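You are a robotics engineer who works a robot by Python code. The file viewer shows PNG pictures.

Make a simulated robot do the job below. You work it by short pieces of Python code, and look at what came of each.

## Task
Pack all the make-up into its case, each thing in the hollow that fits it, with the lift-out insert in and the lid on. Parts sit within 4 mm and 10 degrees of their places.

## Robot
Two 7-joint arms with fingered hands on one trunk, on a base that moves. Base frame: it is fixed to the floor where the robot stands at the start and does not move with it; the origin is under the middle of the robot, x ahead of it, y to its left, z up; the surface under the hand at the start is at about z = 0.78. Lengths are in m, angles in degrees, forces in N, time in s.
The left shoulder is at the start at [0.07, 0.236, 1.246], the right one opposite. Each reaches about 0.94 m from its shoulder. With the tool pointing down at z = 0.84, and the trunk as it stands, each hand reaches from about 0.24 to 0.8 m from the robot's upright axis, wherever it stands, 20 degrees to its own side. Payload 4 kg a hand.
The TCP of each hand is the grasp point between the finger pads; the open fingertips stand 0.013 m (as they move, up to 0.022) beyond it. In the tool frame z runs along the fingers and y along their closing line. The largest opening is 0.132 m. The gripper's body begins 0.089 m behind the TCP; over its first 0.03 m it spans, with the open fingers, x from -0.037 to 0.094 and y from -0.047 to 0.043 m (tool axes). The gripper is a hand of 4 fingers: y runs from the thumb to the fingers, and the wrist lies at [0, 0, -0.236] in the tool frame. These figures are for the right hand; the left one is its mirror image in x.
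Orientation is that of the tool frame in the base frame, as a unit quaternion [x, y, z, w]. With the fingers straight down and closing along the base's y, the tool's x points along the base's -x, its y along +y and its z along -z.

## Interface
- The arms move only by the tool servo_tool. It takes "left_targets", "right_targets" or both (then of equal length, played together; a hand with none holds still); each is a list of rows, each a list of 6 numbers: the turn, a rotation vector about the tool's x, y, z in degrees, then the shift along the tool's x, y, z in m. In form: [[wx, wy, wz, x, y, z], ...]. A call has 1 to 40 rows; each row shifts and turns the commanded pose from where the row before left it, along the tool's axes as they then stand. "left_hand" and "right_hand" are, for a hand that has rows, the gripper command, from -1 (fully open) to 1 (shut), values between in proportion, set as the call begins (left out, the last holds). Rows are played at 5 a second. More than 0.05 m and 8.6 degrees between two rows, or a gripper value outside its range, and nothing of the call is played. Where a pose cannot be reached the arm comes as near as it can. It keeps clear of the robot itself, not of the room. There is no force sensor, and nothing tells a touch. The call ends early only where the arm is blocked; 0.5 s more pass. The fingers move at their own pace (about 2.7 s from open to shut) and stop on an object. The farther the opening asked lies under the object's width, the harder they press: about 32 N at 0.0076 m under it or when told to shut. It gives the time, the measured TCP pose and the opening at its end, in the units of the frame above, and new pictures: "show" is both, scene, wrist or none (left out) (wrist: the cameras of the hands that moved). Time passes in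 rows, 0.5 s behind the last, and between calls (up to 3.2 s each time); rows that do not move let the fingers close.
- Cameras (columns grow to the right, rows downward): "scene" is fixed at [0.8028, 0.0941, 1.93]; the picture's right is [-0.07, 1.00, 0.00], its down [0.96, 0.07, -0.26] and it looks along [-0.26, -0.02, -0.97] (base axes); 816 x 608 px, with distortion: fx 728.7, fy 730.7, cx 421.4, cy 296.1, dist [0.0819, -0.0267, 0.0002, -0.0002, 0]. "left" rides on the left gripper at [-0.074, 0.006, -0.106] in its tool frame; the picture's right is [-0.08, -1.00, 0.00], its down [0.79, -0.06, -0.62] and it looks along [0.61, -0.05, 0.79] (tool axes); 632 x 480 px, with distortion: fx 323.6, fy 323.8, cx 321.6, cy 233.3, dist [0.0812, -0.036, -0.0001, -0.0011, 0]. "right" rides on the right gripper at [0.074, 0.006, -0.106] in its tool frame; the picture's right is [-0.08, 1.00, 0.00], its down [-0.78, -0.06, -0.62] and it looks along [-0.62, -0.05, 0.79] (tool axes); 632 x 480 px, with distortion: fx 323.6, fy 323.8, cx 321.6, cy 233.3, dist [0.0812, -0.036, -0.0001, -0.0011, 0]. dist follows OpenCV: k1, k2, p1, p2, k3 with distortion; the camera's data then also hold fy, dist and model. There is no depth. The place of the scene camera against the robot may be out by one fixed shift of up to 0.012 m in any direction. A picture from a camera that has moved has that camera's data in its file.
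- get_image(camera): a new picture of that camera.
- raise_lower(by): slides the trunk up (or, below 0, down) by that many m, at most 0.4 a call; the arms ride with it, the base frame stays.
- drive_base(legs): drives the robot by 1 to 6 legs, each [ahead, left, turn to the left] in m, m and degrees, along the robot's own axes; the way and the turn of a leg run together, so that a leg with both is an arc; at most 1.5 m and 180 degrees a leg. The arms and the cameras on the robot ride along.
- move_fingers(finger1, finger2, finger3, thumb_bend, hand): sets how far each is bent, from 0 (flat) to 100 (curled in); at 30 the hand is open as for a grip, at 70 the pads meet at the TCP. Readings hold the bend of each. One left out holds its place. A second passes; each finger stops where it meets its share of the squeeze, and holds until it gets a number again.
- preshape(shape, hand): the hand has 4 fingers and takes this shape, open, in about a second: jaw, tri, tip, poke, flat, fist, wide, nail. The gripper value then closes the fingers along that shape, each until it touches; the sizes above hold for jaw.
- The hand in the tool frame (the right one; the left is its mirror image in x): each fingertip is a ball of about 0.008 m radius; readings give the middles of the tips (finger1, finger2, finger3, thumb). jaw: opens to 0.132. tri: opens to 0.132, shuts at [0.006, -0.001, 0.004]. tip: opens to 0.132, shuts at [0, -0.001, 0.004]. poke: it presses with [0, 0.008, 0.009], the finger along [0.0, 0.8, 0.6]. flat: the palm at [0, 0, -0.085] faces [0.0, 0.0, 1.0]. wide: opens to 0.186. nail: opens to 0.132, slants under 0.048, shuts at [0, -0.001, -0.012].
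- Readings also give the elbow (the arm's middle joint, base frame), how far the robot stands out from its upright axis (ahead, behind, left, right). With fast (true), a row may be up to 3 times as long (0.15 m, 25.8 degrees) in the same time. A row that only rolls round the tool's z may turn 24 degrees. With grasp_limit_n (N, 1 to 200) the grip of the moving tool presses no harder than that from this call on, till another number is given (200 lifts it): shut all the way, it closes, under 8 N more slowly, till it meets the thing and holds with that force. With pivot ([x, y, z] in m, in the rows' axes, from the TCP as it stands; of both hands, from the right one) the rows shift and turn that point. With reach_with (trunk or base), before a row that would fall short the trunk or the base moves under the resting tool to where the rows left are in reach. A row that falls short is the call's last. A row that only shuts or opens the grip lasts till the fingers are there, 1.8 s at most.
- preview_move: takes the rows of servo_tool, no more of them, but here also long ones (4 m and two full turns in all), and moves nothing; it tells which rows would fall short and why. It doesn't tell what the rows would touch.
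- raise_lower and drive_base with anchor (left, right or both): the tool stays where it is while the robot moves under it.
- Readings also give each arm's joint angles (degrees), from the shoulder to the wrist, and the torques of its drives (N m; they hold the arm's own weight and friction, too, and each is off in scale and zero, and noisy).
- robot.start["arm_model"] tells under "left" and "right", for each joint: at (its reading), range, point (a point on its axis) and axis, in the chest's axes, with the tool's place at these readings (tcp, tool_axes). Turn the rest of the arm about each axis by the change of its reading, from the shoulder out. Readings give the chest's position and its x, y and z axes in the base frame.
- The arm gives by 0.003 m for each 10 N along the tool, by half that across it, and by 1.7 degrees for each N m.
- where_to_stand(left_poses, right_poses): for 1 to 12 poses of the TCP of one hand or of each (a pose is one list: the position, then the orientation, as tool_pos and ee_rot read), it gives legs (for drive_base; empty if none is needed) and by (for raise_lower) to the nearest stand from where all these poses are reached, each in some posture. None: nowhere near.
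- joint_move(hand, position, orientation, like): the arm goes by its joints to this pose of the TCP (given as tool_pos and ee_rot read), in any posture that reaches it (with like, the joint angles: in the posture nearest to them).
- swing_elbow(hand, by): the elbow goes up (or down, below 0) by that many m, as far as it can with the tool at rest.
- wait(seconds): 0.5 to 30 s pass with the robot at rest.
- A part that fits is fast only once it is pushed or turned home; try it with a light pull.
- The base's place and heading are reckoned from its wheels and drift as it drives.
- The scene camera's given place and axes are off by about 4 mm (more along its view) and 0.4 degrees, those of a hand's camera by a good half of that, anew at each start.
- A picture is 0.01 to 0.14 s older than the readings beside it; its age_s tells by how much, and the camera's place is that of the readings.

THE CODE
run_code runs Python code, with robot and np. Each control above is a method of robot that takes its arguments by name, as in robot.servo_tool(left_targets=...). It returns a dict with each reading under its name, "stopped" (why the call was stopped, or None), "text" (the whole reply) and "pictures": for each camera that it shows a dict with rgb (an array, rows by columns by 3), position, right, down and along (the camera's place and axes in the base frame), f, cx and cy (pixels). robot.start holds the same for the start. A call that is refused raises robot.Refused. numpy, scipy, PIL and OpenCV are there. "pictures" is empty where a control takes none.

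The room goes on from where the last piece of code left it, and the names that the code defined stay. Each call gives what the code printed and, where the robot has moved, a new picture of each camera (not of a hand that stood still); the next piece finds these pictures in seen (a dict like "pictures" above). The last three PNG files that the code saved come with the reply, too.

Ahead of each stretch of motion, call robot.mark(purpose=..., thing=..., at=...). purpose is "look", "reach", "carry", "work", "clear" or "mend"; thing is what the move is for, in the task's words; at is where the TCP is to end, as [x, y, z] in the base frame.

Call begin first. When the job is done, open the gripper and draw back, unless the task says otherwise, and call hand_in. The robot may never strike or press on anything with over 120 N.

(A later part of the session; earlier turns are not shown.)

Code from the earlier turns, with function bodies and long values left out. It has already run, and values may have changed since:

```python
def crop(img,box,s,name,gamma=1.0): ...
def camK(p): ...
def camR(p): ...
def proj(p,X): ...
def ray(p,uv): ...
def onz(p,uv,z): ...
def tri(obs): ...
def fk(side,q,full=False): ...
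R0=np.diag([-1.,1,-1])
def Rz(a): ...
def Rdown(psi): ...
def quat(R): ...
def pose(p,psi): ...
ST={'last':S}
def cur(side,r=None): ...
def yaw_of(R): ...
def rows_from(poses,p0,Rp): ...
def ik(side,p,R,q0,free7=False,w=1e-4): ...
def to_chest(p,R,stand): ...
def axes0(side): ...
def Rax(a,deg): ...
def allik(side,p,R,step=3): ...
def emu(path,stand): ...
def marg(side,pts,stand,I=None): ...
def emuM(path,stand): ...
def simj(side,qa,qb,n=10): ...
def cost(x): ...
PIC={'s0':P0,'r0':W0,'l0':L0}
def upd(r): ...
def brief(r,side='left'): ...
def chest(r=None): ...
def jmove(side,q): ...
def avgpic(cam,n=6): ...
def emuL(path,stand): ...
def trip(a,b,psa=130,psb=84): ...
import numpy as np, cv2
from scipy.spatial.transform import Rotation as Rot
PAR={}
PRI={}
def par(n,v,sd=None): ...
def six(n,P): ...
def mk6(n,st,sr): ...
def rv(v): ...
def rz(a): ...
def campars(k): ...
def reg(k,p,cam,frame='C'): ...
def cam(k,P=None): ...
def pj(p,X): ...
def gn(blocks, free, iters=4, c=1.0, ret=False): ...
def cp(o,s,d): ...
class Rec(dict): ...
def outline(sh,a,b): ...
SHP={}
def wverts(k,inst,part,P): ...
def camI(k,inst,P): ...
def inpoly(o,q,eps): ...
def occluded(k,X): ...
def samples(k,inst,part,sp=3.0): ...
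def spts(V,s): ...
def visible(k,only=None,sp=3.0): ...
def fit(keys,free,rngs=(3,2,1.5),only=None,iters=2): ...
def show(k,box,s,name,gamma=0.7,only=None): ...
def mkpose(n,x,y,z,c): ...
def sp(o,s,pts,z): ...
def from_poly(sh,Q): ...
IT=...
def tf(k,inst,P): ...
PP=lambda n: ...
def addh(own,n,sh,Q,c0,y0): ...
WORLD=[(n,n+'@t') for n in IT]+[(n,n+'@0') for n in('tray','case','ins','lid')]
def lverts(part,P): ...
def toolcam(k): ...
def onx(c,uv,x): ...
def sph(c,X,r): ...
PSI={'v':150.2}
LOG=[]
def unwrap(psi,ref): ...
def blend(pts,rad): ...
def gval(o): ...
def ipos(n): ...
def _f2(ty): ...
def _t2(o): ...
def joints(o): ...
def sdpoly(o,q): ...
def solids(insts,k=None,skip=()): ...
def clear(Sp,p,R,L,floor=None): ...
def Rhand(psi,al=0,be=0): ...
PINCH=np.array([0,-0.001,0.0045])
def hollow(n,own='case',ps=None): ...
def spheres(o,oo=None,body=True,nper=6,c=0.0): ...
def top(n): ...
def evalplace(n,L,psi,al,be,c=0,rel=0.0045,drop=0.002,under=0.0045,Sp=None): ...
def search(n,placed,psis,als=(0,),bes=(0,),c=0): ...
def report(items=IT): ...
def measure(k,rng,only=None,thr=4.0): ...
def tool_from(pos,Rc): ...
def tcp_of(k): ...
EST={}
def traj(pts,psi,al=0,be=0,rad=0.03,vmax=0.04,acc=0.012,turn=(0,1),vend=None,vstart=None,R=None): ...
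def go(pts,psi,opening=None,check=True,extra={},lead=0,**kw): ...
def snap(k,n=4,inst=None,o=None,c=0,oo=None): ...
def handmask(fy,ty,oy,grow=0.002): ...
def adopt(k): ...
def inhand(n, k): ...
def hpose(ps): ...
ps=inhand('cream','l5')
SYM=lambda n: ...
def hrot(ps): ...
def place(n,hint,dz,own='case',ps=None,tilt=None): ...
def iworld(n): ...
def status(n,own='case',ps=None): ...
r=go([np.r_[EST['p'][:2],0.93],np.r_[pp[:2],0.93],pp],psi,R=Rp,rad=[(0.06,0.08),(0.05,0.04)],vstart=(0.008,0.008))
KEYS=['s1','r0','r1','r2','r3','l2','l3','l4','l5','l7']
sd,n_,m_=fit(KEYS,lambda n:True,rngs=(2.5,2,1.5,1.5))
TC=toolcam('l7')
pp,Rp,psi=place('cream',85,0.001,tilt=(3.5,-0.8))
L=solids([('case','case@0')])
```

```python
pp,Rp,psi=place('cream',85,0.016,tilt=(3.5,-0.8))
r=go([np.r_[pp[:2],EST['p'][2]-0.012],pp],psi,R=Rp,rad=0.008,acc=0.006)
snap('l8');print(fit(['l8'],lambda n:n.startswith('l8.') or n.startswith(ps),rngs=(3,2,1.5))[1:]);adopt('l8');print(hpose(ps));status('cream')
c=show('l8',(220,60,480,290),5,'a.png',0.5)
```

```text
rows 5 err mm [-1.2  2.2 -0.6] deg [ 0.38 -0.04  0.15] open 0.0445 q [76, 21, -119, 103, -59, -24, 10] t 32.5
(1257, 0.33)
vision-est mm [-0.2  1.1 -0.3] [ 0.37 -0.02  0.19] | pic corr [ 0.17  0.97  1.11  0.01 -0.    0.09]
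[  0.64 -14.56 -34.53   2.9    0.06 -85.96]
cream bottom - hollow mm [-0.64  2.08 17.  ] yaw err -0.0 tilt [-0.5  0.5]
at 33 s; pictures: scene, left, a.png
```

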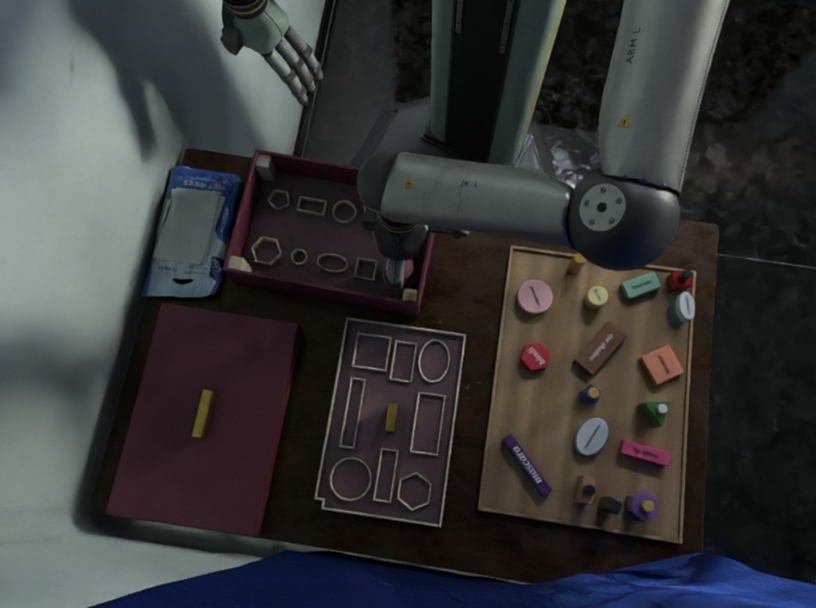

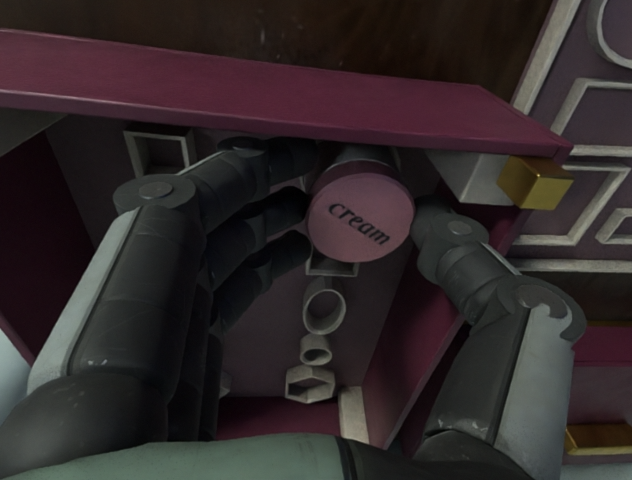

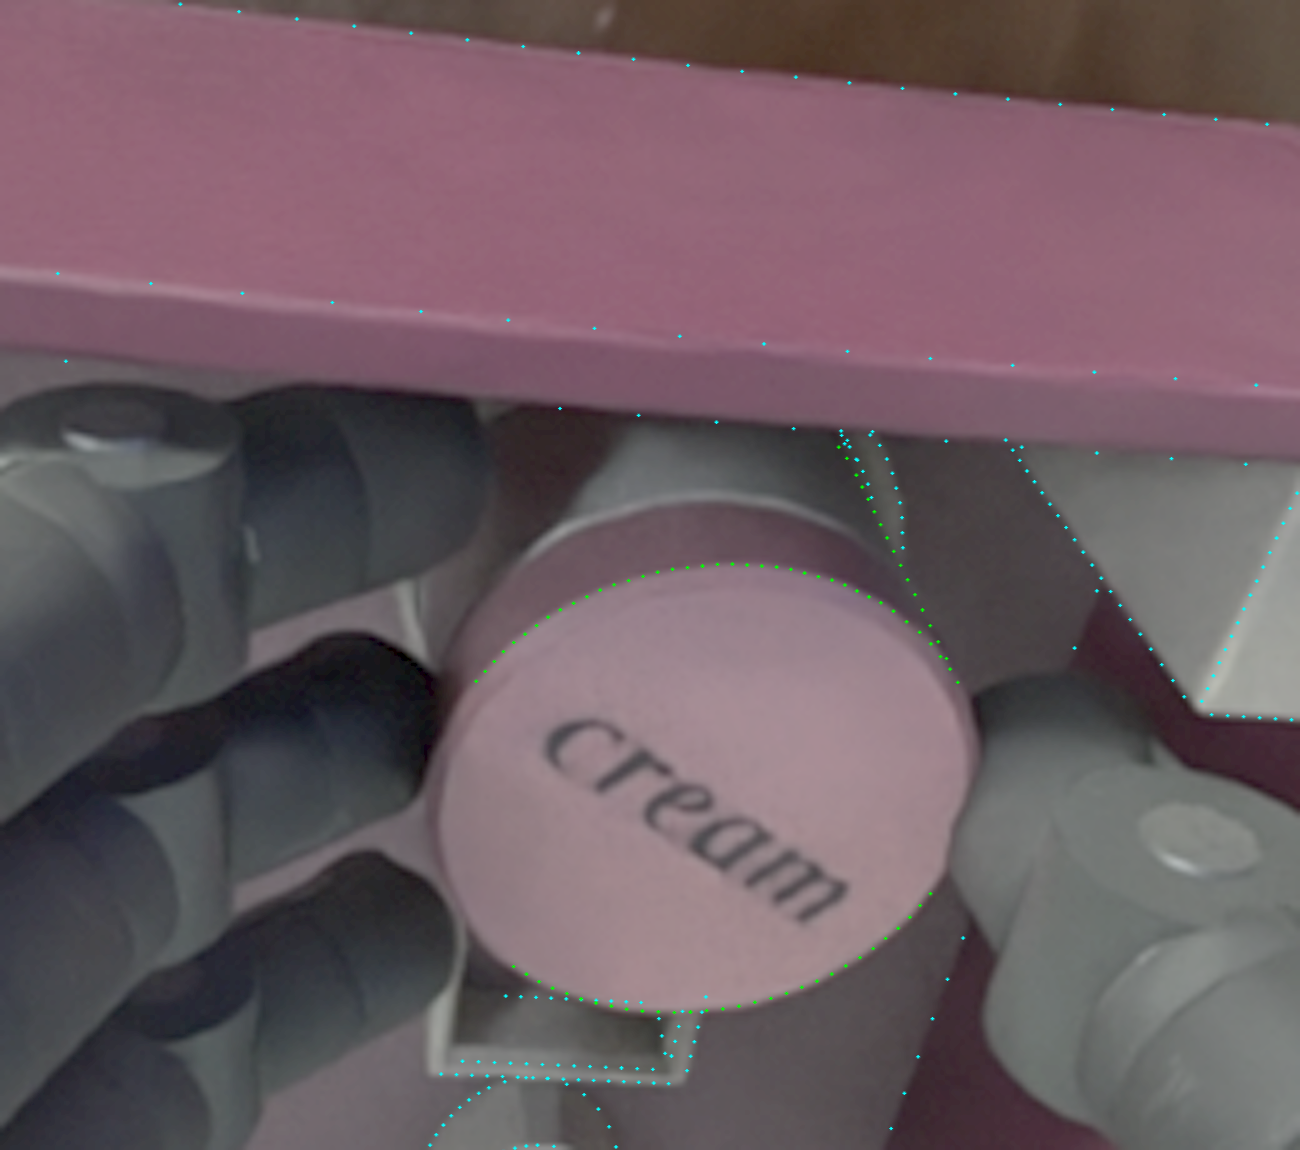

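```python
print(fit(['l7','l8'],lambda n:n[:3] in('l7.','l8.') or n.startswith(ps),rngs=(2,1.5,1.2))[1:]);adopt('l8');print(hpose(ps));status('cream')
tl=(PAR[ps+'.a'],PAR[ps+'.b'])
H=EST['R']@R0.T
def insert(n,dz,own='case',ps=None,step=0.004):
    # keeps the present attitude, centres first, then goes straight down
    t,R=iworld(n);hp,hy=hollow(n,own,ps);sy=SYM(n)
    dy=0 if sy==0 else -((np.degrees(np.arctan2(R[1,0],R[0,0]))-hy+sy/2)%sy-sy/2)
    Rn=rz(dy)@EST['R'];p1=hp+[0,0,t[2]-hp[2]]-Rn@R0.T@six(n+'@h',PAR)[:3]
    D=t[2]-hp[2]-dz;m=max(2,int(np.ceil(D/step)))
    poses=[(p1-[0,0,0.0005],Rn)]+[(p1-[0,0,z],Rn) for z in np.r_[0.0015,np.linspace(0.0015,D,m+1)[1:]]]
    r=upd(robot.servo_tool(left_targets=rows_from(poses,EST['p'],EST['R'])));EST['p'],EST['R']=poses[-1];PSI['v']+=dy
    p,R=cur('left');print('ins err mm',((p-EST['p'])*1000).round(1),Rot.from_matrix(R@Rn.T).as_rotvec(degrees=True).round(2),r['left_opening'],r['left_joint torques']);LOG.append(r)
    return r
print(ST['last']['left_joint torques'])
r=insert('cream',0.001)
snap('l9');old=six(ps,PAR);print(fit(['l9'],lambda n:n.startswith('l9.'),rngs=(3,2,1.5))[1:]);adopt('l9');status('cream')
c=show('l9',(220,60,480,290),5,'a.png',0.5)
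```

```text
(2733, 0.29)
vision-est mm [-0.2  1.  -0.2] [ 0.39 -0.02  0.19] | pic corr [ 0.15  1.08  1.12 -0.01 -0.    0.1 ]
[  0.85 -14.54 -34.33   2.9   -0.05 -85.96]
cream bottom - hollow mm [-0.67  2.25 17.23] yaw err -0.0 tilt [-0.6  0.4]
[18.38, -0.08, 8.5, 2.54, 0.0, -0.31, -0.04]
ins err mm [-0.2  1.3  0.6] [-0.01 -0.02 -0.05] 0.0445 [18.11, -0.34, 8.42, 2.45, 0.03, -0.29, -0.07]
(864, 0.34)
vision-est mm [0.  0.4 0.3] [-0.11  0.02 -0.  ] | pic corr [0.01 0.77 0.2  0.05 0.01 0.04]
cream bottom - hollow mm [0.01 0.3  1.29] yaw err -0.0 tilt [-0.5  0.5]
at 34 s; pictures: scene, left, a.png
```

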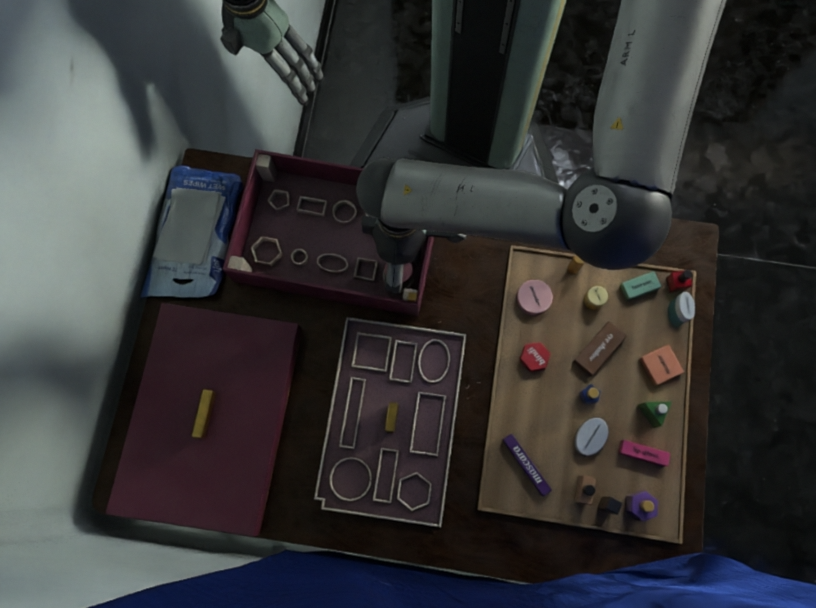

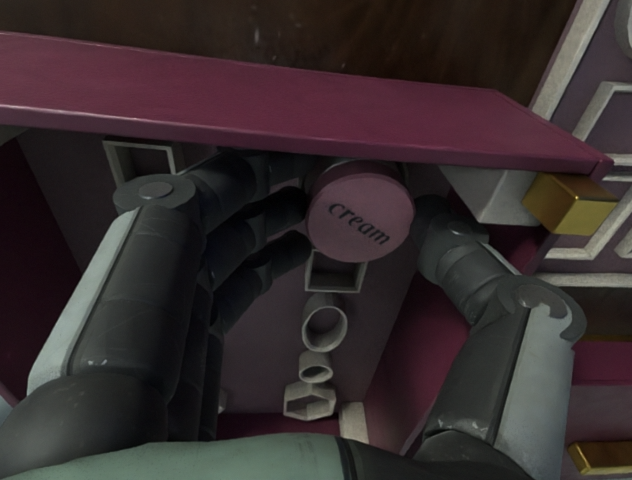

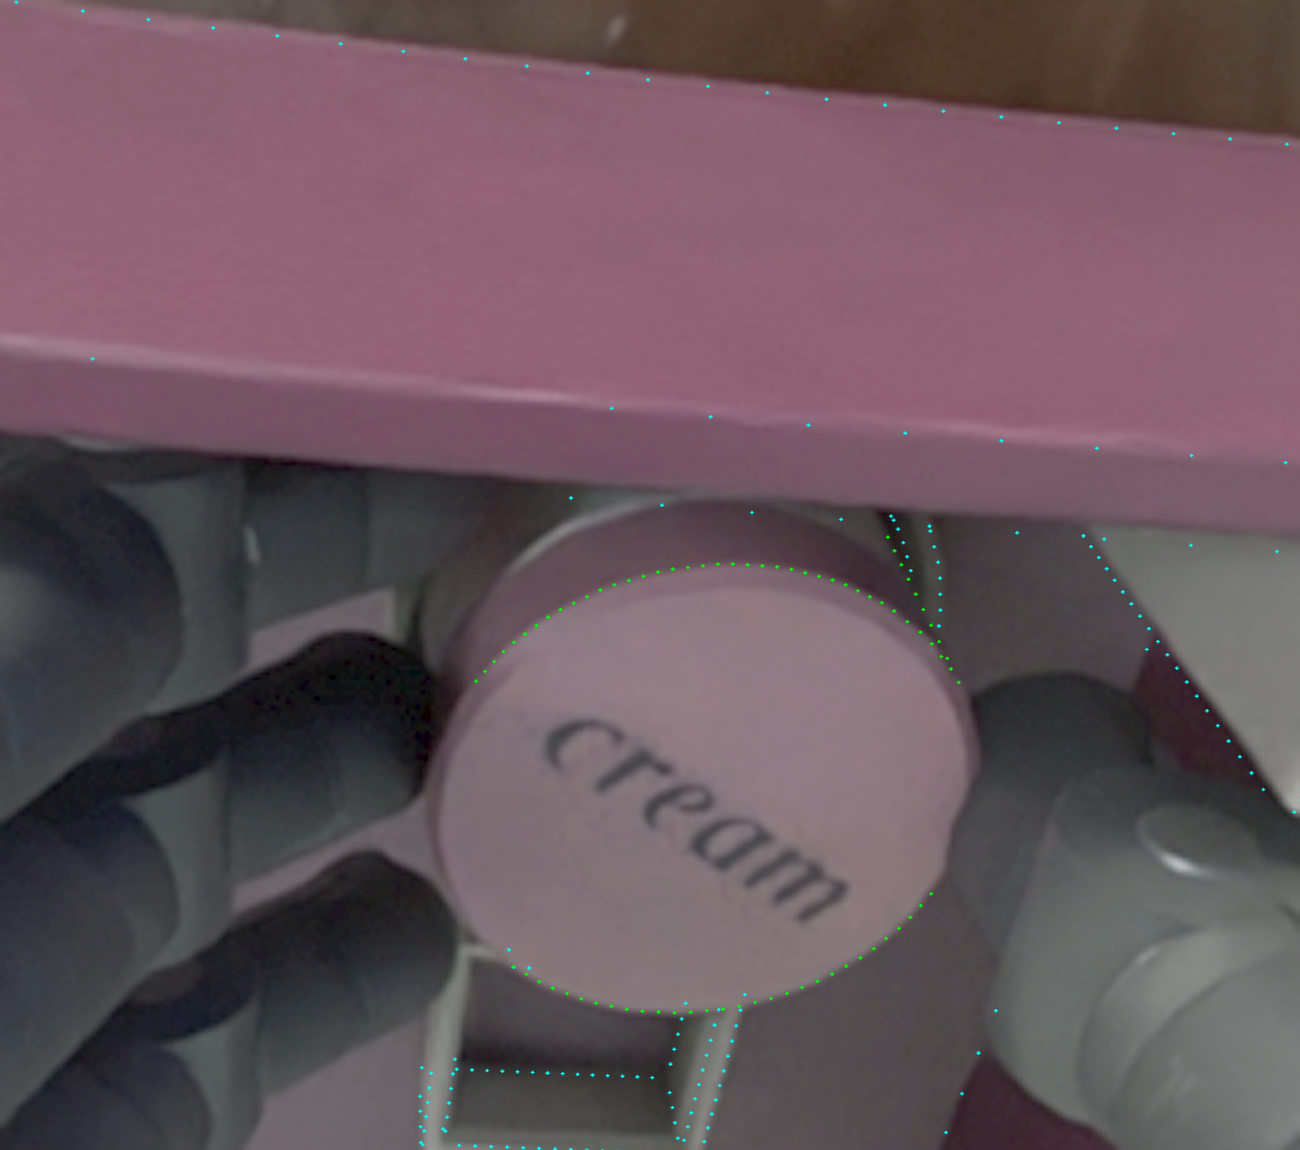

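```python
src6=r'''
def placed(n,own='case',ps=None):
    hp,hy=hollow(n,own,ps);t,R=iworld(n);mkpose(n+'@c',t[0],t[1],hp[2],np.degrees(np.arctan2(R[1,0],R[0,0])));PRI[n+'@c.z']=(hp[2],0.0003)
    if IT[n][0]=='c':PRI[n+'@c.c']=(PAR[n+'@c.c'],0.01)
    WORLD.remove((n,n+'@h'));WORLD.append((n,n+'@c'))
def heldsph(n):
    h=n+'@h';V=lverts(SHP[n][0],PAR);m=len(V)//2;V=V[m:];
    if m<10:V=np.vstack([V+(np.roll(V,-1,0)-V)*t for t in np.arange(0,1,0.2 if n not in('ins','lid') else 0.04)])
    X=(V@hrot(h).T+six(h,PAR)[:3])@R0
    return np.c_[X,np.zeros(len(X)),np.full(len(X),9)]
def pathclear(poses,Sp,ign=(),skip=(0,0)):
    L=solids([i for i in WORLD if '@h' not in i[1] and i[0] not in ign]);ps=[(EST['p'],EST['R'])]+list(poses);out=[]
    for (p,R),(q,Q) in zip(ps[:-1],ps[1:]):
        out.append(min(clear(Sp,(p+q)/2,R,L),clear(Sp,q,Q,L)))
    return ' '.join('%d'%round(c[0]*1000) for c in out),min(out)
def gpose(n,psi,h,al=0,be=0,c=0):
    R=Rhand(psi,al,be);return ipos(n)+[0,0,h]-R@(PINCH+[0,c,0]),R
def gcands(n,psis,h,w,al=0,be=0,gap=0.012):
    L=solids([i for i in WORLD if '@h' not in i[1] and i[0]!=n]);Lo=solids([(n,n+'@t')])
    for psi in psis:
        p,R=gpose(n,psi,h,al,be);a=clear(spheres(w+gap),p,R,L,PAR['ZT']);b=clear(spheres(w+gap),p,R,Lo);Sp=spheres(w-0.004);c=clear(Sp[(Sp[:,4]==0)|(Sp[:,4]==2)],p,R,Lo)
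        print(n,round(psi,1),'others',round(a[0]*1000,1),a[1],'| self',round(b[0]*1000,1),b[1],'| outer closed',round(c[0]*1000,1))
def chain(seq):
    ps=[];p0,psi0=EST['p'],PSI['v']
    for p,psi,al,be in seq:
        m=int(abs(psi-psi0)//90)+1
        for i in range(1,m+1):ps.append((p0+(np.array(p)-p0)*i/m,Rhand(psi0+(psi-psi0)*i/m,al,be)))
        p0,psi0=np.array(p),psi
    return robot.preview_move(left_targets=rows_from(ps,EST['p'],EST['R']))['text'].split('\n')[0][:200]
up=lambda p,z:np.r_[p[:2],z]
'''
exec(src6)
n='blue';dl=(hollow(n)[1]-PAR[n+'@t.c'])%72;print(dl)
gcands(n,[36-dl+72*k for k in(0,1,2)],0.0318,0.0156,al=22)
pg,Rg=gpose(n,36-dl+72,0.0318,22);pp=hollow(n)[0]+[0,0,0.0318]-Rhand(36,22)@PINCH
print(chain([(up(EST['p'],0.93),85,0,3),(up(pg,0.90),84,22,0),(pg,84,22,0),(up(pg,0.93),84,22,0),(up(pp,0.93),36,22,0),(pp,36,22,0)]))
L=solids([('case','case@0')])
for psi_ in(30,33,36,39,42):
    for al_ in(18,22,25):print(psi_,al_,evalplace(n,L,psi_,al_,0,rel=0.006,drop=0.0015,under=0.0042))
```

```text
24.04981971003932
blue 12.0 others 14.5 floor | self 3.9 blue/body:1 | outer closed 2.5
blue 84.0 others 10.2 eye/body:1 | self 3.9 blue/body:1 | outer closed 2.5
blue 156.0 others 5.0 eye/body:0 | self 3.9 blue/body:1 | outer closed 2.5
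every row is in reach
30 18 (np.float64(-0.00110610952401817), 'case/wall:3')
30 22 (np.float64(-0.00040396674147192245), 'case/wall:3')
30 25 (np.float64(0.00019976302562139947), 'case/wall:3')
33 18 (np.float64(0.0004969367558280632), 'case/wall:3')
33 22 (np.float64(0.0014435870501111232), 'case/wall:3')
33 25 (np.float64(0.0022094564875705), 'case/wall:3')
36 18 (np.float64(0.00227344593997195), 'case/wall:3')
36 22 (np.float64(0.0034274825278853976), 'case/wall:3')
36 25 (np.float64(0.0031994688164746505), 'case/Hfound:0')
39 18 (np.float64(0.0036535918332832717), 'case/wall:2')
39 22 (np.float64(0.004088288163363915), 'case/Hfound:0')
39 25 (np.float64(0.0031742632768644655), 'case/Hfound:0')
42 18 (np.float64(0.0027373273238079122), 'case/wall:2')
42 22 (np.float64(0.004084961221922664), 'case/Hfound:0')
42 25 (np.float64(0.0031766551393355574), 'case/Hfound:0')
at 34 s; pictures: scene
```

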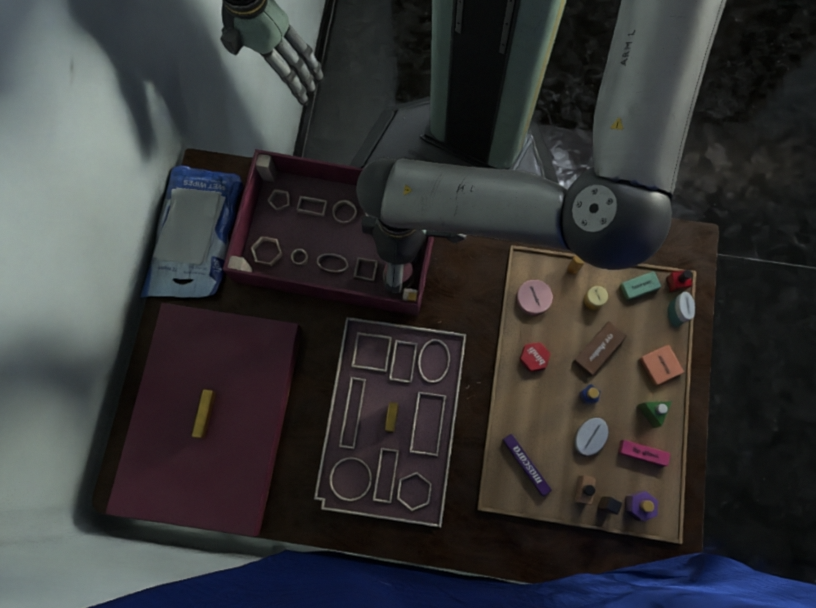

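```python
robot.mark(purpose='clear',thing='cream jar',at=up(EST['p'],0.9).round(3).tolist())
r=upd(robot.move_fingers(hand='left',finger1=66,finger2=64.8,finger3=66,thumb_bend=46));print(r['left_fingertips'])
placed('cream')
pg,Rg=gpose('blue',87,0.0318,22);hv=pg+[0,0,0.045]
kw=dict(al=22,rad=[(0.04,0.08),(0.1,0.03)],turn=(0.06,-0.02),vstart=(0.012,0.012))
pts=[up(EST['p'],0.925),up(pg,0.905),hv]
print(pathclear(traj(pts,87,**kw)[0],spheres(0.05,c=-0.0155)))
robot.mark(purpose='reach',thing='blue bottle',at=pg.round(3).tolist())
r=go(pts,87,**kw)
def look(k,free=(),rngs=(3,2,1.5),extra=()):
    snap(k);q=fit([k]+list(extra),lambda n:n.startswith(k+'.') or any(n.startswith(f) for f in free),rngs=rngs)[1:];print(k,q,end=' ');adopt(k)
look('l10',['blue@t.']);print(ipos('blue'),PAR['blue@t.c'])
c=show('l10',(100,0,560,330),3,'a.png',0.6)
```

```text
[[-0.023, 0.0143, 0.0053], [-0.0001, 0.0173, 0.0055], [0.0232, 0.0151, 0.0043], [0.0005, -0.0497, 0.003]]
('3 3 8 18 34 45 50 50 50 50 50 50 50 46 34 29', (np.float64(0.002962503451850361), 'cream/body:1'))
rows 16 err mm [ 2.  -1.7 -0.9] deg [-0.19  0.04 -0.23] open 0.0531 q [81, 74, -124, 88, -34, 16, -52] t 39.7
l10 (1552, 0.42) vision-est mm [ 1.7 -2.2 -0.2] [-0.08  0.02 -0.16] | pic corr [-0.86 -0.39  0.09 -0.04  0.02  0.04]
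[0.64296292 0.33177358 0.78855896] -31.679393827568234
at 40 s; pictures: scene, left, a.png
```

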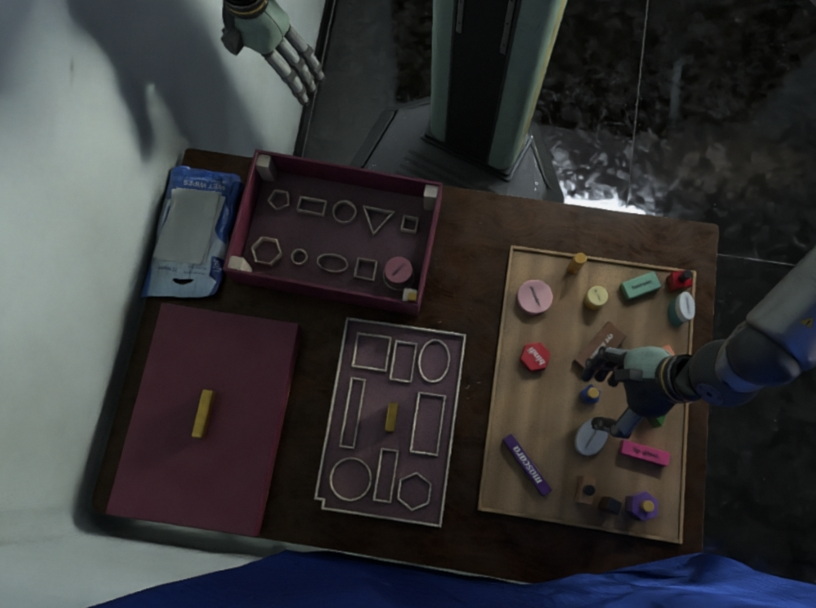

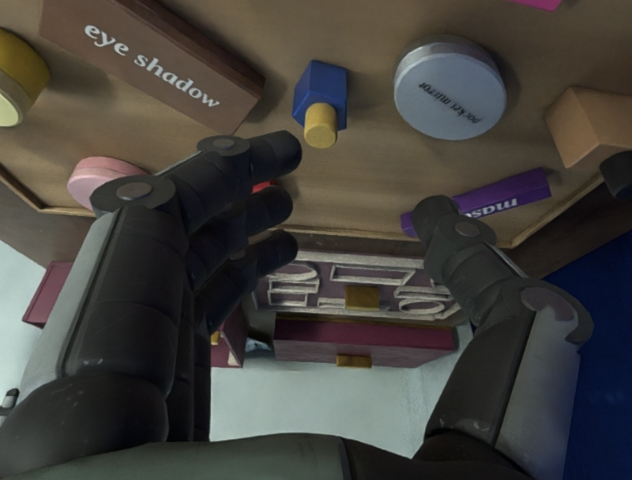

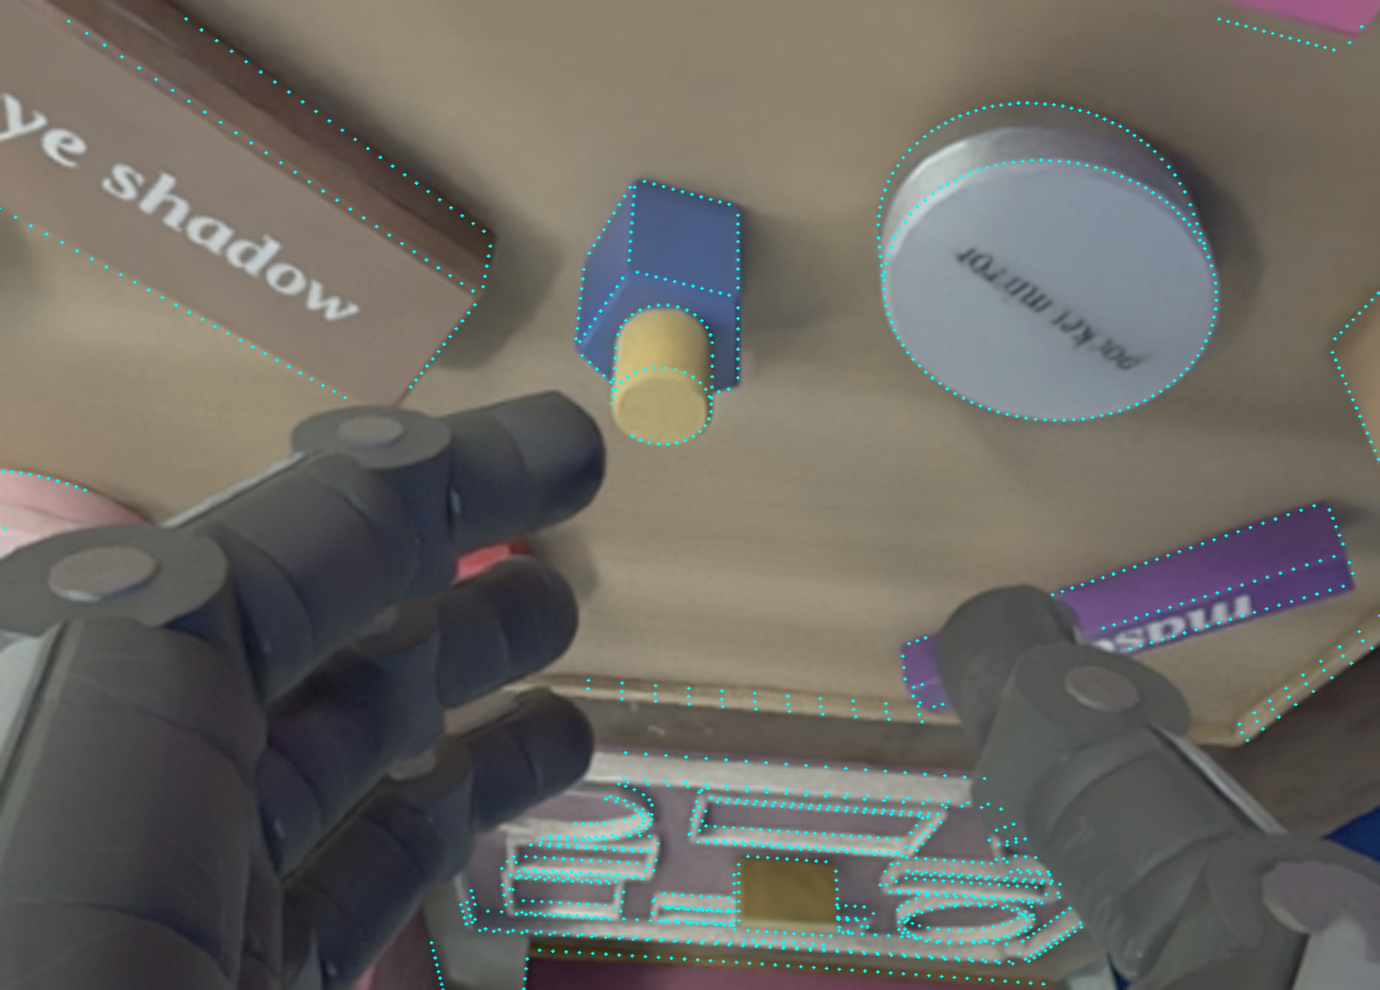

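```python
CMD={'p':EST['p'].copy(),'R':EST['R'].copy()};CH=[]
def servo(poses,lead=0,**a):
    rows=[[0.]*6]*lead+rows_from(poses,EST['p'],EST['R'])
    r=upd(robot.servo_tool(left_targets=rows,**a));LOG.append(r)
    G=CMD['R']@EST['R'].T;CMD['p']=CMD['p']+G@(poses[-1][0]-EST['p']);CMD['R']=G@poses[-1][1];EST['p'],EST['R']=poses[-1]
    p,R=cur('left');print('rows',len(rows),'err mm',((p-EST['p'])*1000).round(1),'deg',Rot.from_matrix(R@EST['R'].T).as_rotvec(degrees=True).round(2),'open',r['left_opening'],'q',np.round(r['left_joint angles']).astype(int).tolist(),'t',r['time'])
    if r.get('stopped'):EST['p'],EST['R']=p,R;raise RuntimeError(r['stopped'])
    return r
def go(pts,psi,opening=None,extra={},lead=0,**kw):
    poses,rows=traj(pts,psi,**kw)
    t=robot.preview_move(left_targets=rows)['text']
    if not t.startswith('every row'):raise RuntimeError(t)
    a=dict(extra)
    if opening is not None:a['left_hand']=gval(opening)
    r=servo(poses,lead,**a);PSI['v']=psi;return r
def grip(o):
    r=servo([(EST['p'],EST['R'])],left_hand=gval(o));print(np.array(r['left_fingertips'])[:,1:].round(4).tolist());return r
def adopt(k):
    p,R=tcp_of(k);q,Q=PIC[k]['est'];c,C_=PIC[k].setdefault('cmd',(CMD['p'].copy(),CMD['R'].copy()))
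    print('vision-est',((p-q)*1000).round(1),Rot.from_matrix(R@Q.T).as_rotvec(degrees=True).round(2),'| vision-cmd',((p-c)*1000).round(1),Rot.from_matrix(R@C_.T).as_rotvec(degrees=True).round(2),'| corr',(six(k,PAR)*[1e3,1e3,1e3,1,1,1]).round(1))
    EST['p'],EST['R']=p,R
    if k not in CH:CH.append(k)
def insert(n,dz,own='case',ps=None,step=0.004):
    t,R=iworld(n);hp,hy=hollow(n,own,ps);sy=SYM(n)
    dy=0 if sy==0 else -((np.degrees(np.arctan2(R[1,0],R[0,0]))-hy+sy/2)%sy-sy/2)
    Rn=rz(dy)@EST['R'];p1=hp+[0,0,t[2]-hp[2]]-Rn@R0.T@six(n+'@h',PAR)[:3]
    D=t[2]-hp[2]-dz;m=max(2,int(np.ceil(D/step)))
    poses=[(p1-[0,0,0.0005],Rn)]+[(p1-[0,0,z],Rn) for z in np.r_[0.0015,np.linspace(0.0015,D,m+1)[1:]]]
    PSI['v']+=dy;return servo(poses)
def inhand_look(n,k0,k):
    ps=inhand(n,k0);PRI[ps+'.a']=(PAR[ps+'.a'],1.5);PRI[ps+'.b']=(PAR[ps+'.b'],1.5);PRI[ps+'.z']=(PAR[ps+'.z'],0.0004);a=hpose(ps)
    WORLD.remove((n,n+'@t'));WORLD.append((n,ps));look(k,[ps],rngs=(5,3,2,1.5));print('in hand',a,'->',hpose(ps))
sd,n_,m_=fit(['l2','l3','l4','l10','s1'],lambda n:n.startswith('blue'),rngs=(2,1.5));print({k:round(PAR[k],4) for k in PAR if k.startswith('blue')})
pg,Rg=gpose('blue',87,0.0318,22)
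r=go([up(pg,EST['p'][2]-0.012),pg],87,al=22,rad=0.008,opening=0.028,acc=0.008)
look('l11',['blue@t.']);print('pinch in tool',(EST['R'].T@(ipos('blue')+[0,0,0.0318]-EST['p'])*1000).round(1),ST['last']['left_fingertips'])
c=show('l11',(200,100,450,300),5,'a.png',0.6)
```

```text
{'blue@t.x': np.float64(0.6431), 'blue@t.y': np.float64(0.3317), 'blue@t.z': 0.783, 'blue@t.c': np.float64(-30.3953), 'blue:a1': np.float64(0.0121), 'blue:hb': np.float64(0.0222), 'blue:rc': np.float64(0.0079), 'blue:ht': np.float64(0.0359), 'blue@c.x': 0.3539, 'blue@c.y': -0.1815, 'blue@c.z': 0.7893, 'blue@c.c': -7.1477}
rows 5 err mm [-1.6  2.7 -0.3] deg [-0.19  0.04 -0.23] open 0.03 q [73, 69, -124, 82, -27, 18, -52] t 41.2
l11 (1159, 0.44) vision-est [-0.6  0.1  0.6] [-0.05  0.04 -0.24] | vision-cmd [-0.6  0.1  0.6] [-0.05  0.04 -0.24] | corr [-0.3 -0.4  0.6 -0.1  0.   0.1]
pinch in tool [-0.  -2.   5.1] [[-0.0233, 0.0213, 0.0052], [0.0001, 0.0205, 0.0054], [0.0227, 0.0208, 0.0046], [-0.0001, -0.0252, 0.0033]]
at 41 s; pictures: scene, left, a.png
```

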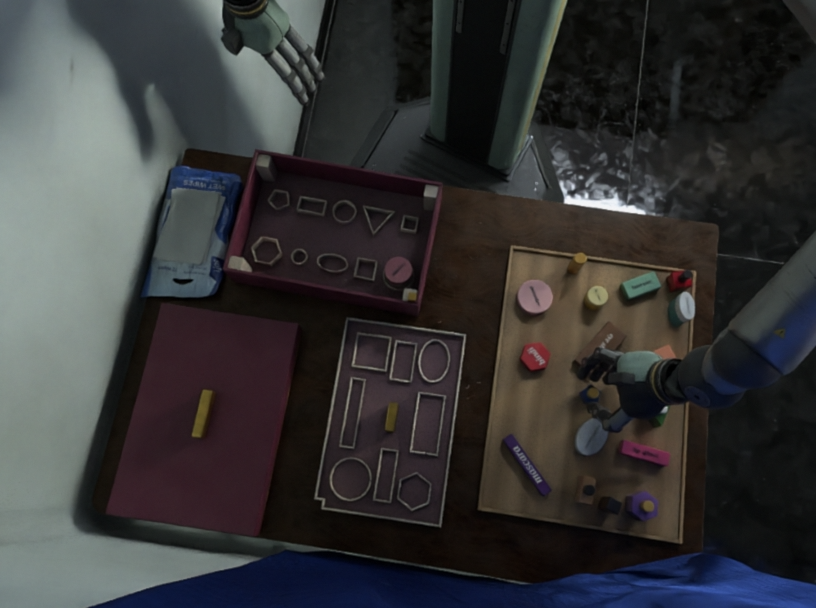

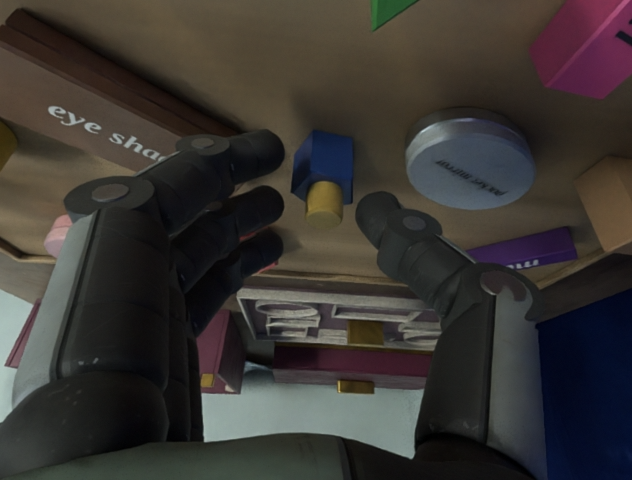

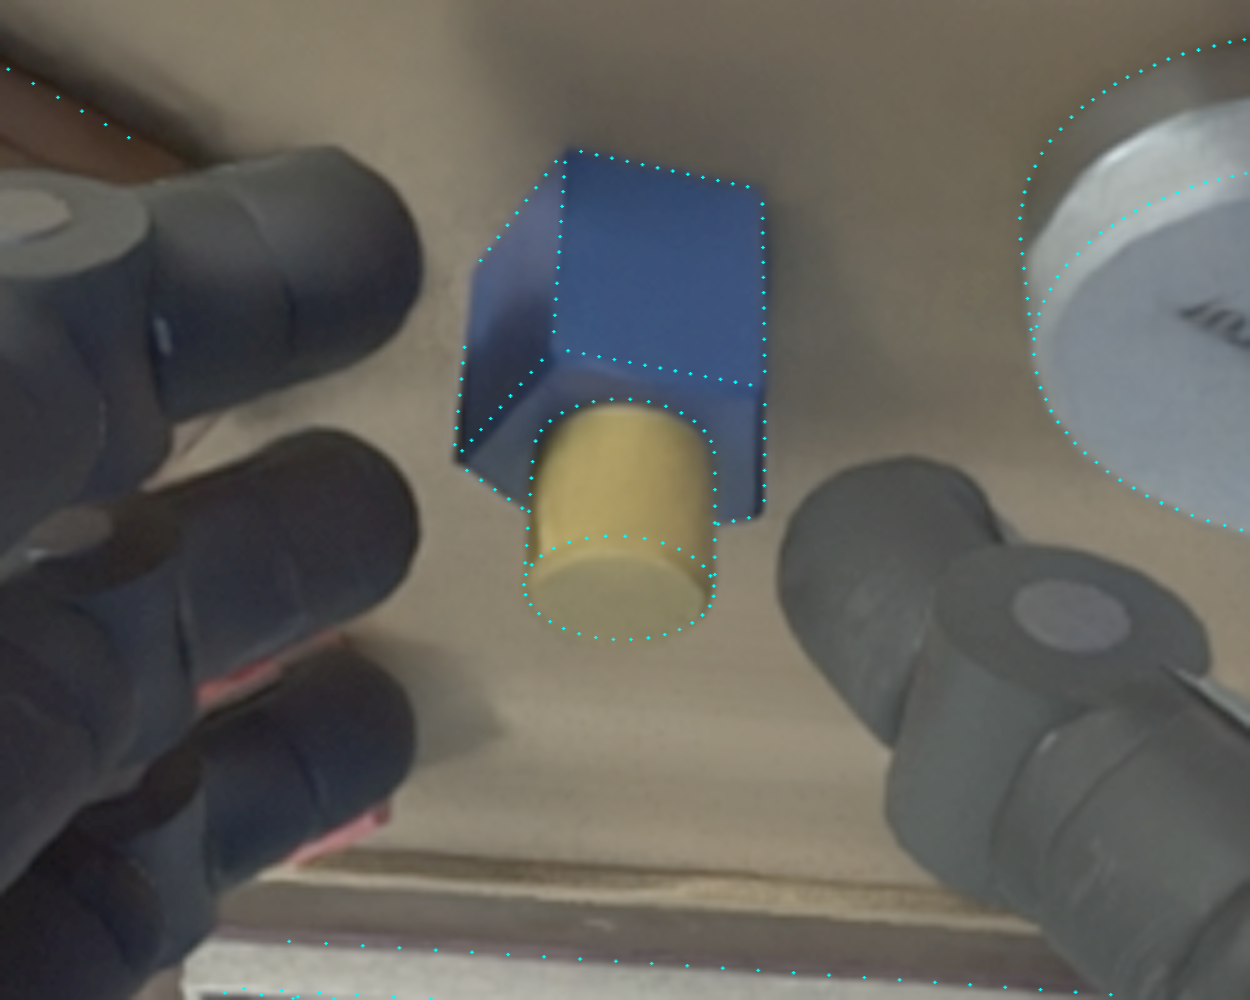

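```python
r=servo([(EST['p']+EST['R']@[0,-0.0014,0],EST['R'])]*3,left_hand=gval(0.0112));print(r['left_fingertips'])
def inhand_look(n,k):
    snap(k);ps=inhand(n,k);WORLD.remove((n,n+'@t'));WORLD.append((n,ps));PIC[k]['inst']=list(WORLD)
    fit([k],lambda m:m.startswith(k+'.'),rngs=(3,2),only=[i[1] for i in WORLD if i[0]!=n]);inhand(n,k)
    PRI[ps+'.a']=(PAR[ps+'.a'],1.5);PRI[ps+'.b']=(PAR[ps+'.b'],1.5);PRI[ps+'.z']=(PAR[ps+'.z'],0.0004);a=hpose(ps)
    q=fit([k],lambda m:m.startswith(k+'.') or m.startswith(ps),rngs=(5,3,2,1.5));print(k,q[1:],end=' ');adopt(k);print('in hand',a,'->',hpose(ps))
inhand_look('blue','l12')
c=show('l12',(200,100,450,300),5,'a.png',0.6)
```

```text
rows 3 err mm [-0.2  0.2 -1.3] deg [-0.14 -0.01  0.02] open 0.0156 q [73, 69, -124, 82, -27, 18, -51] t 42.3
[[-0.0232, 0.0144, 0.0045], [0.0005, 0.0148, 0.005], [0.0235, 0.0143, 0.0049], [0.0007, -0.0179, 0.0031]]
l12 (1206, 0.44) vision-est [-0.3 -0.8 -0.4] [-0.02 -0.01  0.06] | vision-cmd [-0.9 -0.7  0.1] [-0.07  0.04 -0.19] | corr [-0.7 -0.6 -0.6 -0.1 -0.   0.1]
in hand [  12.67   -0.6   -34.08    0.34  -22.05 -115.94] -> [  12.37    0.59  -34.03    0.15  -22.83 -118.13]
at 42 s; pictures: scene, left, a.png
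```

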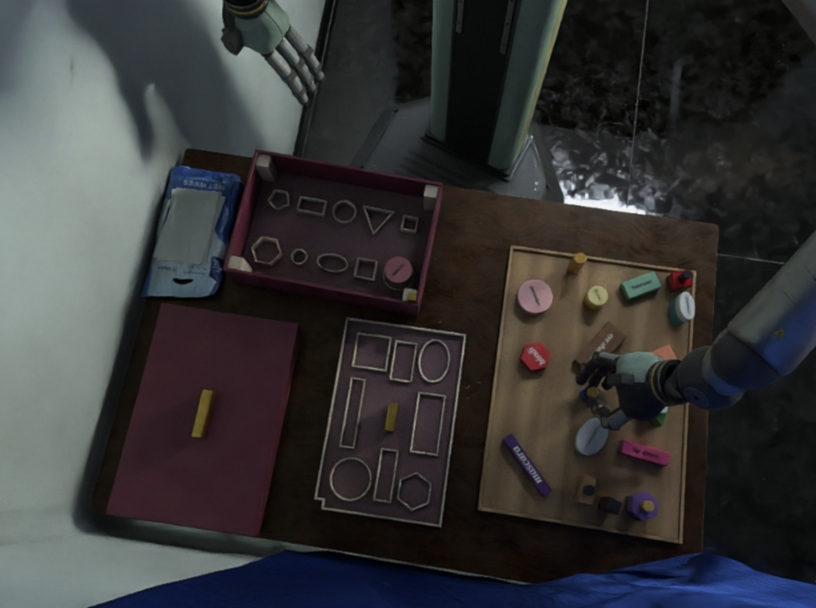

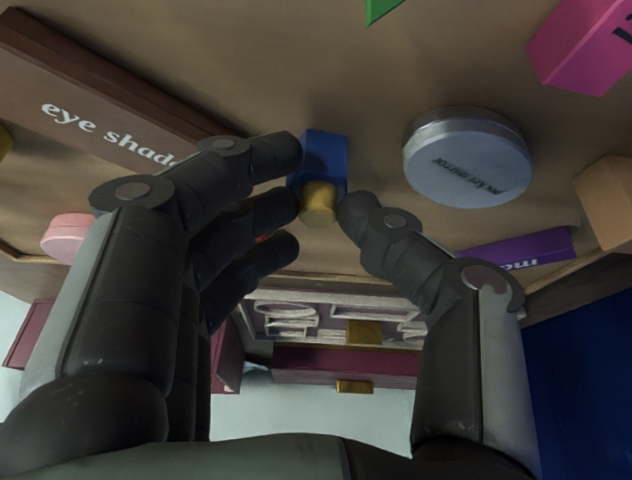

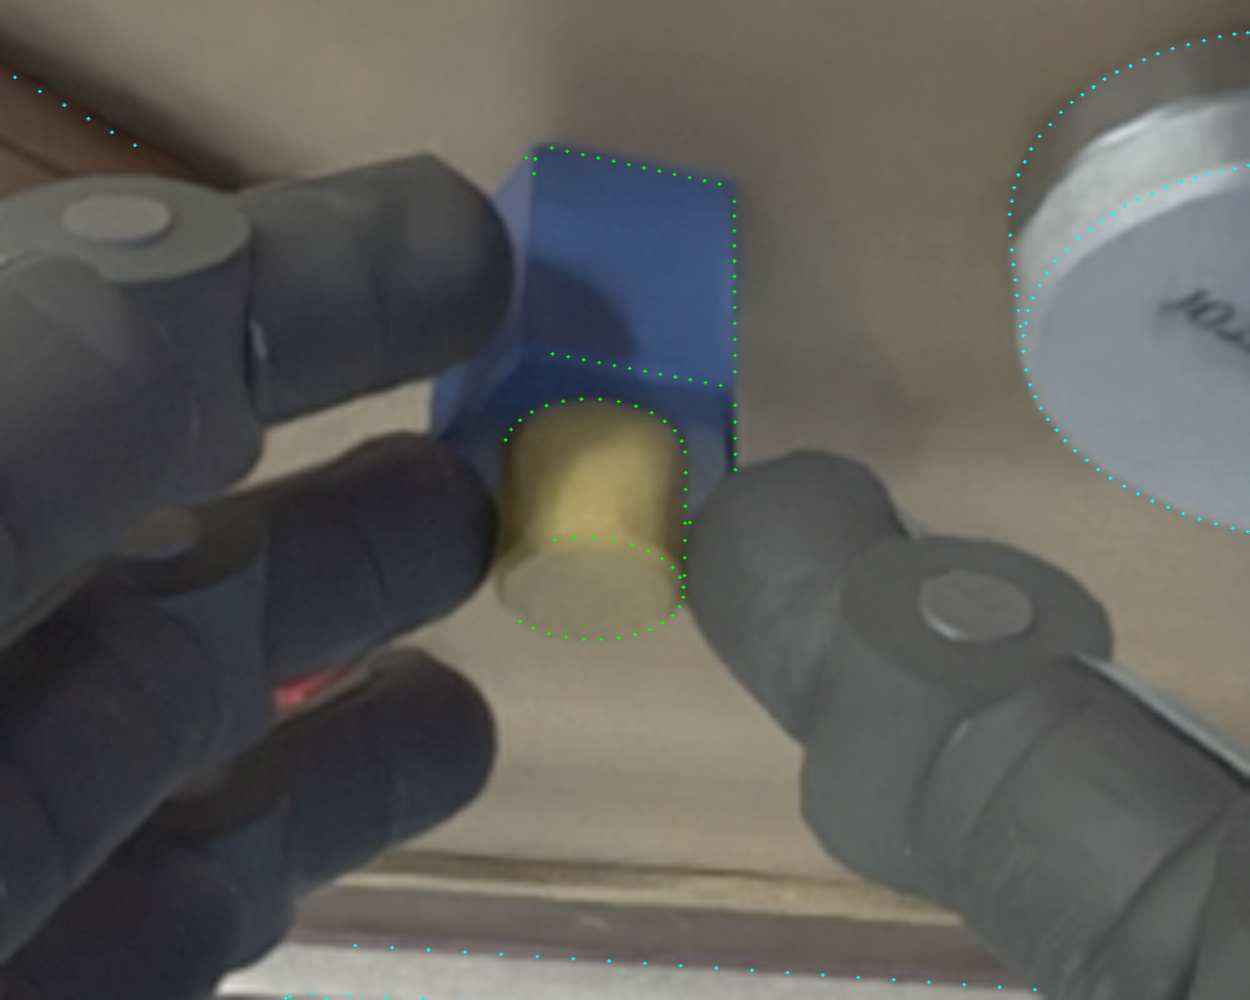

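```python
PINCH=np.array([0,-0.0002,0.0045])
def carry(n,hint,dz,o,zs=0.925,tilt=None,own='case',ps=None,dry=False,via=None,**k2):
    pp,Rp,psi=place(n,hint,dz,own,ps,tilt);psi=unwrap(yaw_of(Rp) if abs(Rp[2,2])>0.99 else psi,hint)
    kw=dict(R=Rp,rad=[(0.05,0.08),(0.06,0.04)],vstart=(0.006,0.008),turn=(0.05,-0.05),vend=(0.015,0.014));kw.update(k2)
    pts=[up(EST['p'],zs)]+(via or[])+[up(pp,zs),pp]
    poses=traj(pts,psi,**kw)[0]
    print('psi',round(psi,1),'hand',pathclear(poses,spheres(o)));print('item',pathclear(poses,heldsph(n)))
    if dry:return
    robot.mark(purpose='carry',thing=NAME[n],at=place(n,hint,0.0,own,ps,tilt)[0].round(3).tolist())
    return go(pts,psi,**kw)
NAME=dict(cream='cream jar',blue='blue bottle',balm='lip balm jar',lip='gold lipstick',black='black lipstick',teal='teal oval bottle',found='foundation bottle',polish='nail polish',tri='green triangular bottle',hexp='purple hexagonal bottle',powder='powder compact',oval='pocket mirror',hair='hairpin box',eye='eye shadow',orange='orange square compact',gloss='lip gloss',masc='mascara',bindi='bindi box',ins='lift-out insert',lid='lid')
carry('blue',39,0.019,0.0157,tilt=(0.2,-22.3),dry=True)
```

```text
psi 39.0 hand ('16 23 37 50 50 50 50 50 50 50 50 49 50 50 50 50 50 50 50 31 15 6 5', (np.float64(0.005120180539141457), 'case/post:2'))
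item ('15 15 22 47 50 50 50 50 50 50 37 27 30 50 50 50 50 50 45 22 22 12 7', (np.float64(0.0065714562637910435), 'case/Hblue:9'))
at 42 s; pictures: none, as the robot has not moved
```

```python
r=carry('blue',39,0.019,0.0157,tilt=(0.2,-22.3))
def hoverlook(k,n,own='case',ps=None,box=(180,40,460,280),g=0.5):
    a=hpose(n+'@h');look(k,[n+'@h.'],rngs=(5,3,2,1.5));print(a,'->',hpose(n+'@h'));status(n,own,ps);show(k,box,4,'a.png',g)
hoverlook('l13','blue')
```

```text
psi 39.0 hand ('16 23 37 50 50 50 50 50 50 50 50 49 50 50 50 50 50 50 50 31 15 6 5', (np.float64(0.005120180539141457), 'case/post:2'))
item ('15 15 22 47 50 50 50 50 50 50 37 27 30 50 50 50 50 50 45 22 22 12 7', (np.float64(0.0065714562637910435), 'case/Hblue:9'))
rows 23 err mm [-1.6  1.7 -1.8] deg [-0.11 -0.01 -0.04] open 0.0113 q [72, 0, -116, 78, -43, 1, -39] t 47.9
l13 (399, 0.33) vision-est [-2.1  0.  -1.7] [-0.17  0.11  0.17] | vision-cmd [-4.6  0.3 -0.8] [-0.25  0.15 -0.01] | corr [ 0.7 -0.5  1.7  0.1 -0.1  0.2]
[  12.37    0.59  -34.03    0.15  -22.83 -118.13] -> [  12.87    1.25  -34.07    0.34  -22.28 -123.95]
blue bottom - hollow mm [-2.22  0.68 17.05] yaw err -5.68 tilt [0.2 0.1]
at 48 s; pictures: scene, left, a.png
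```

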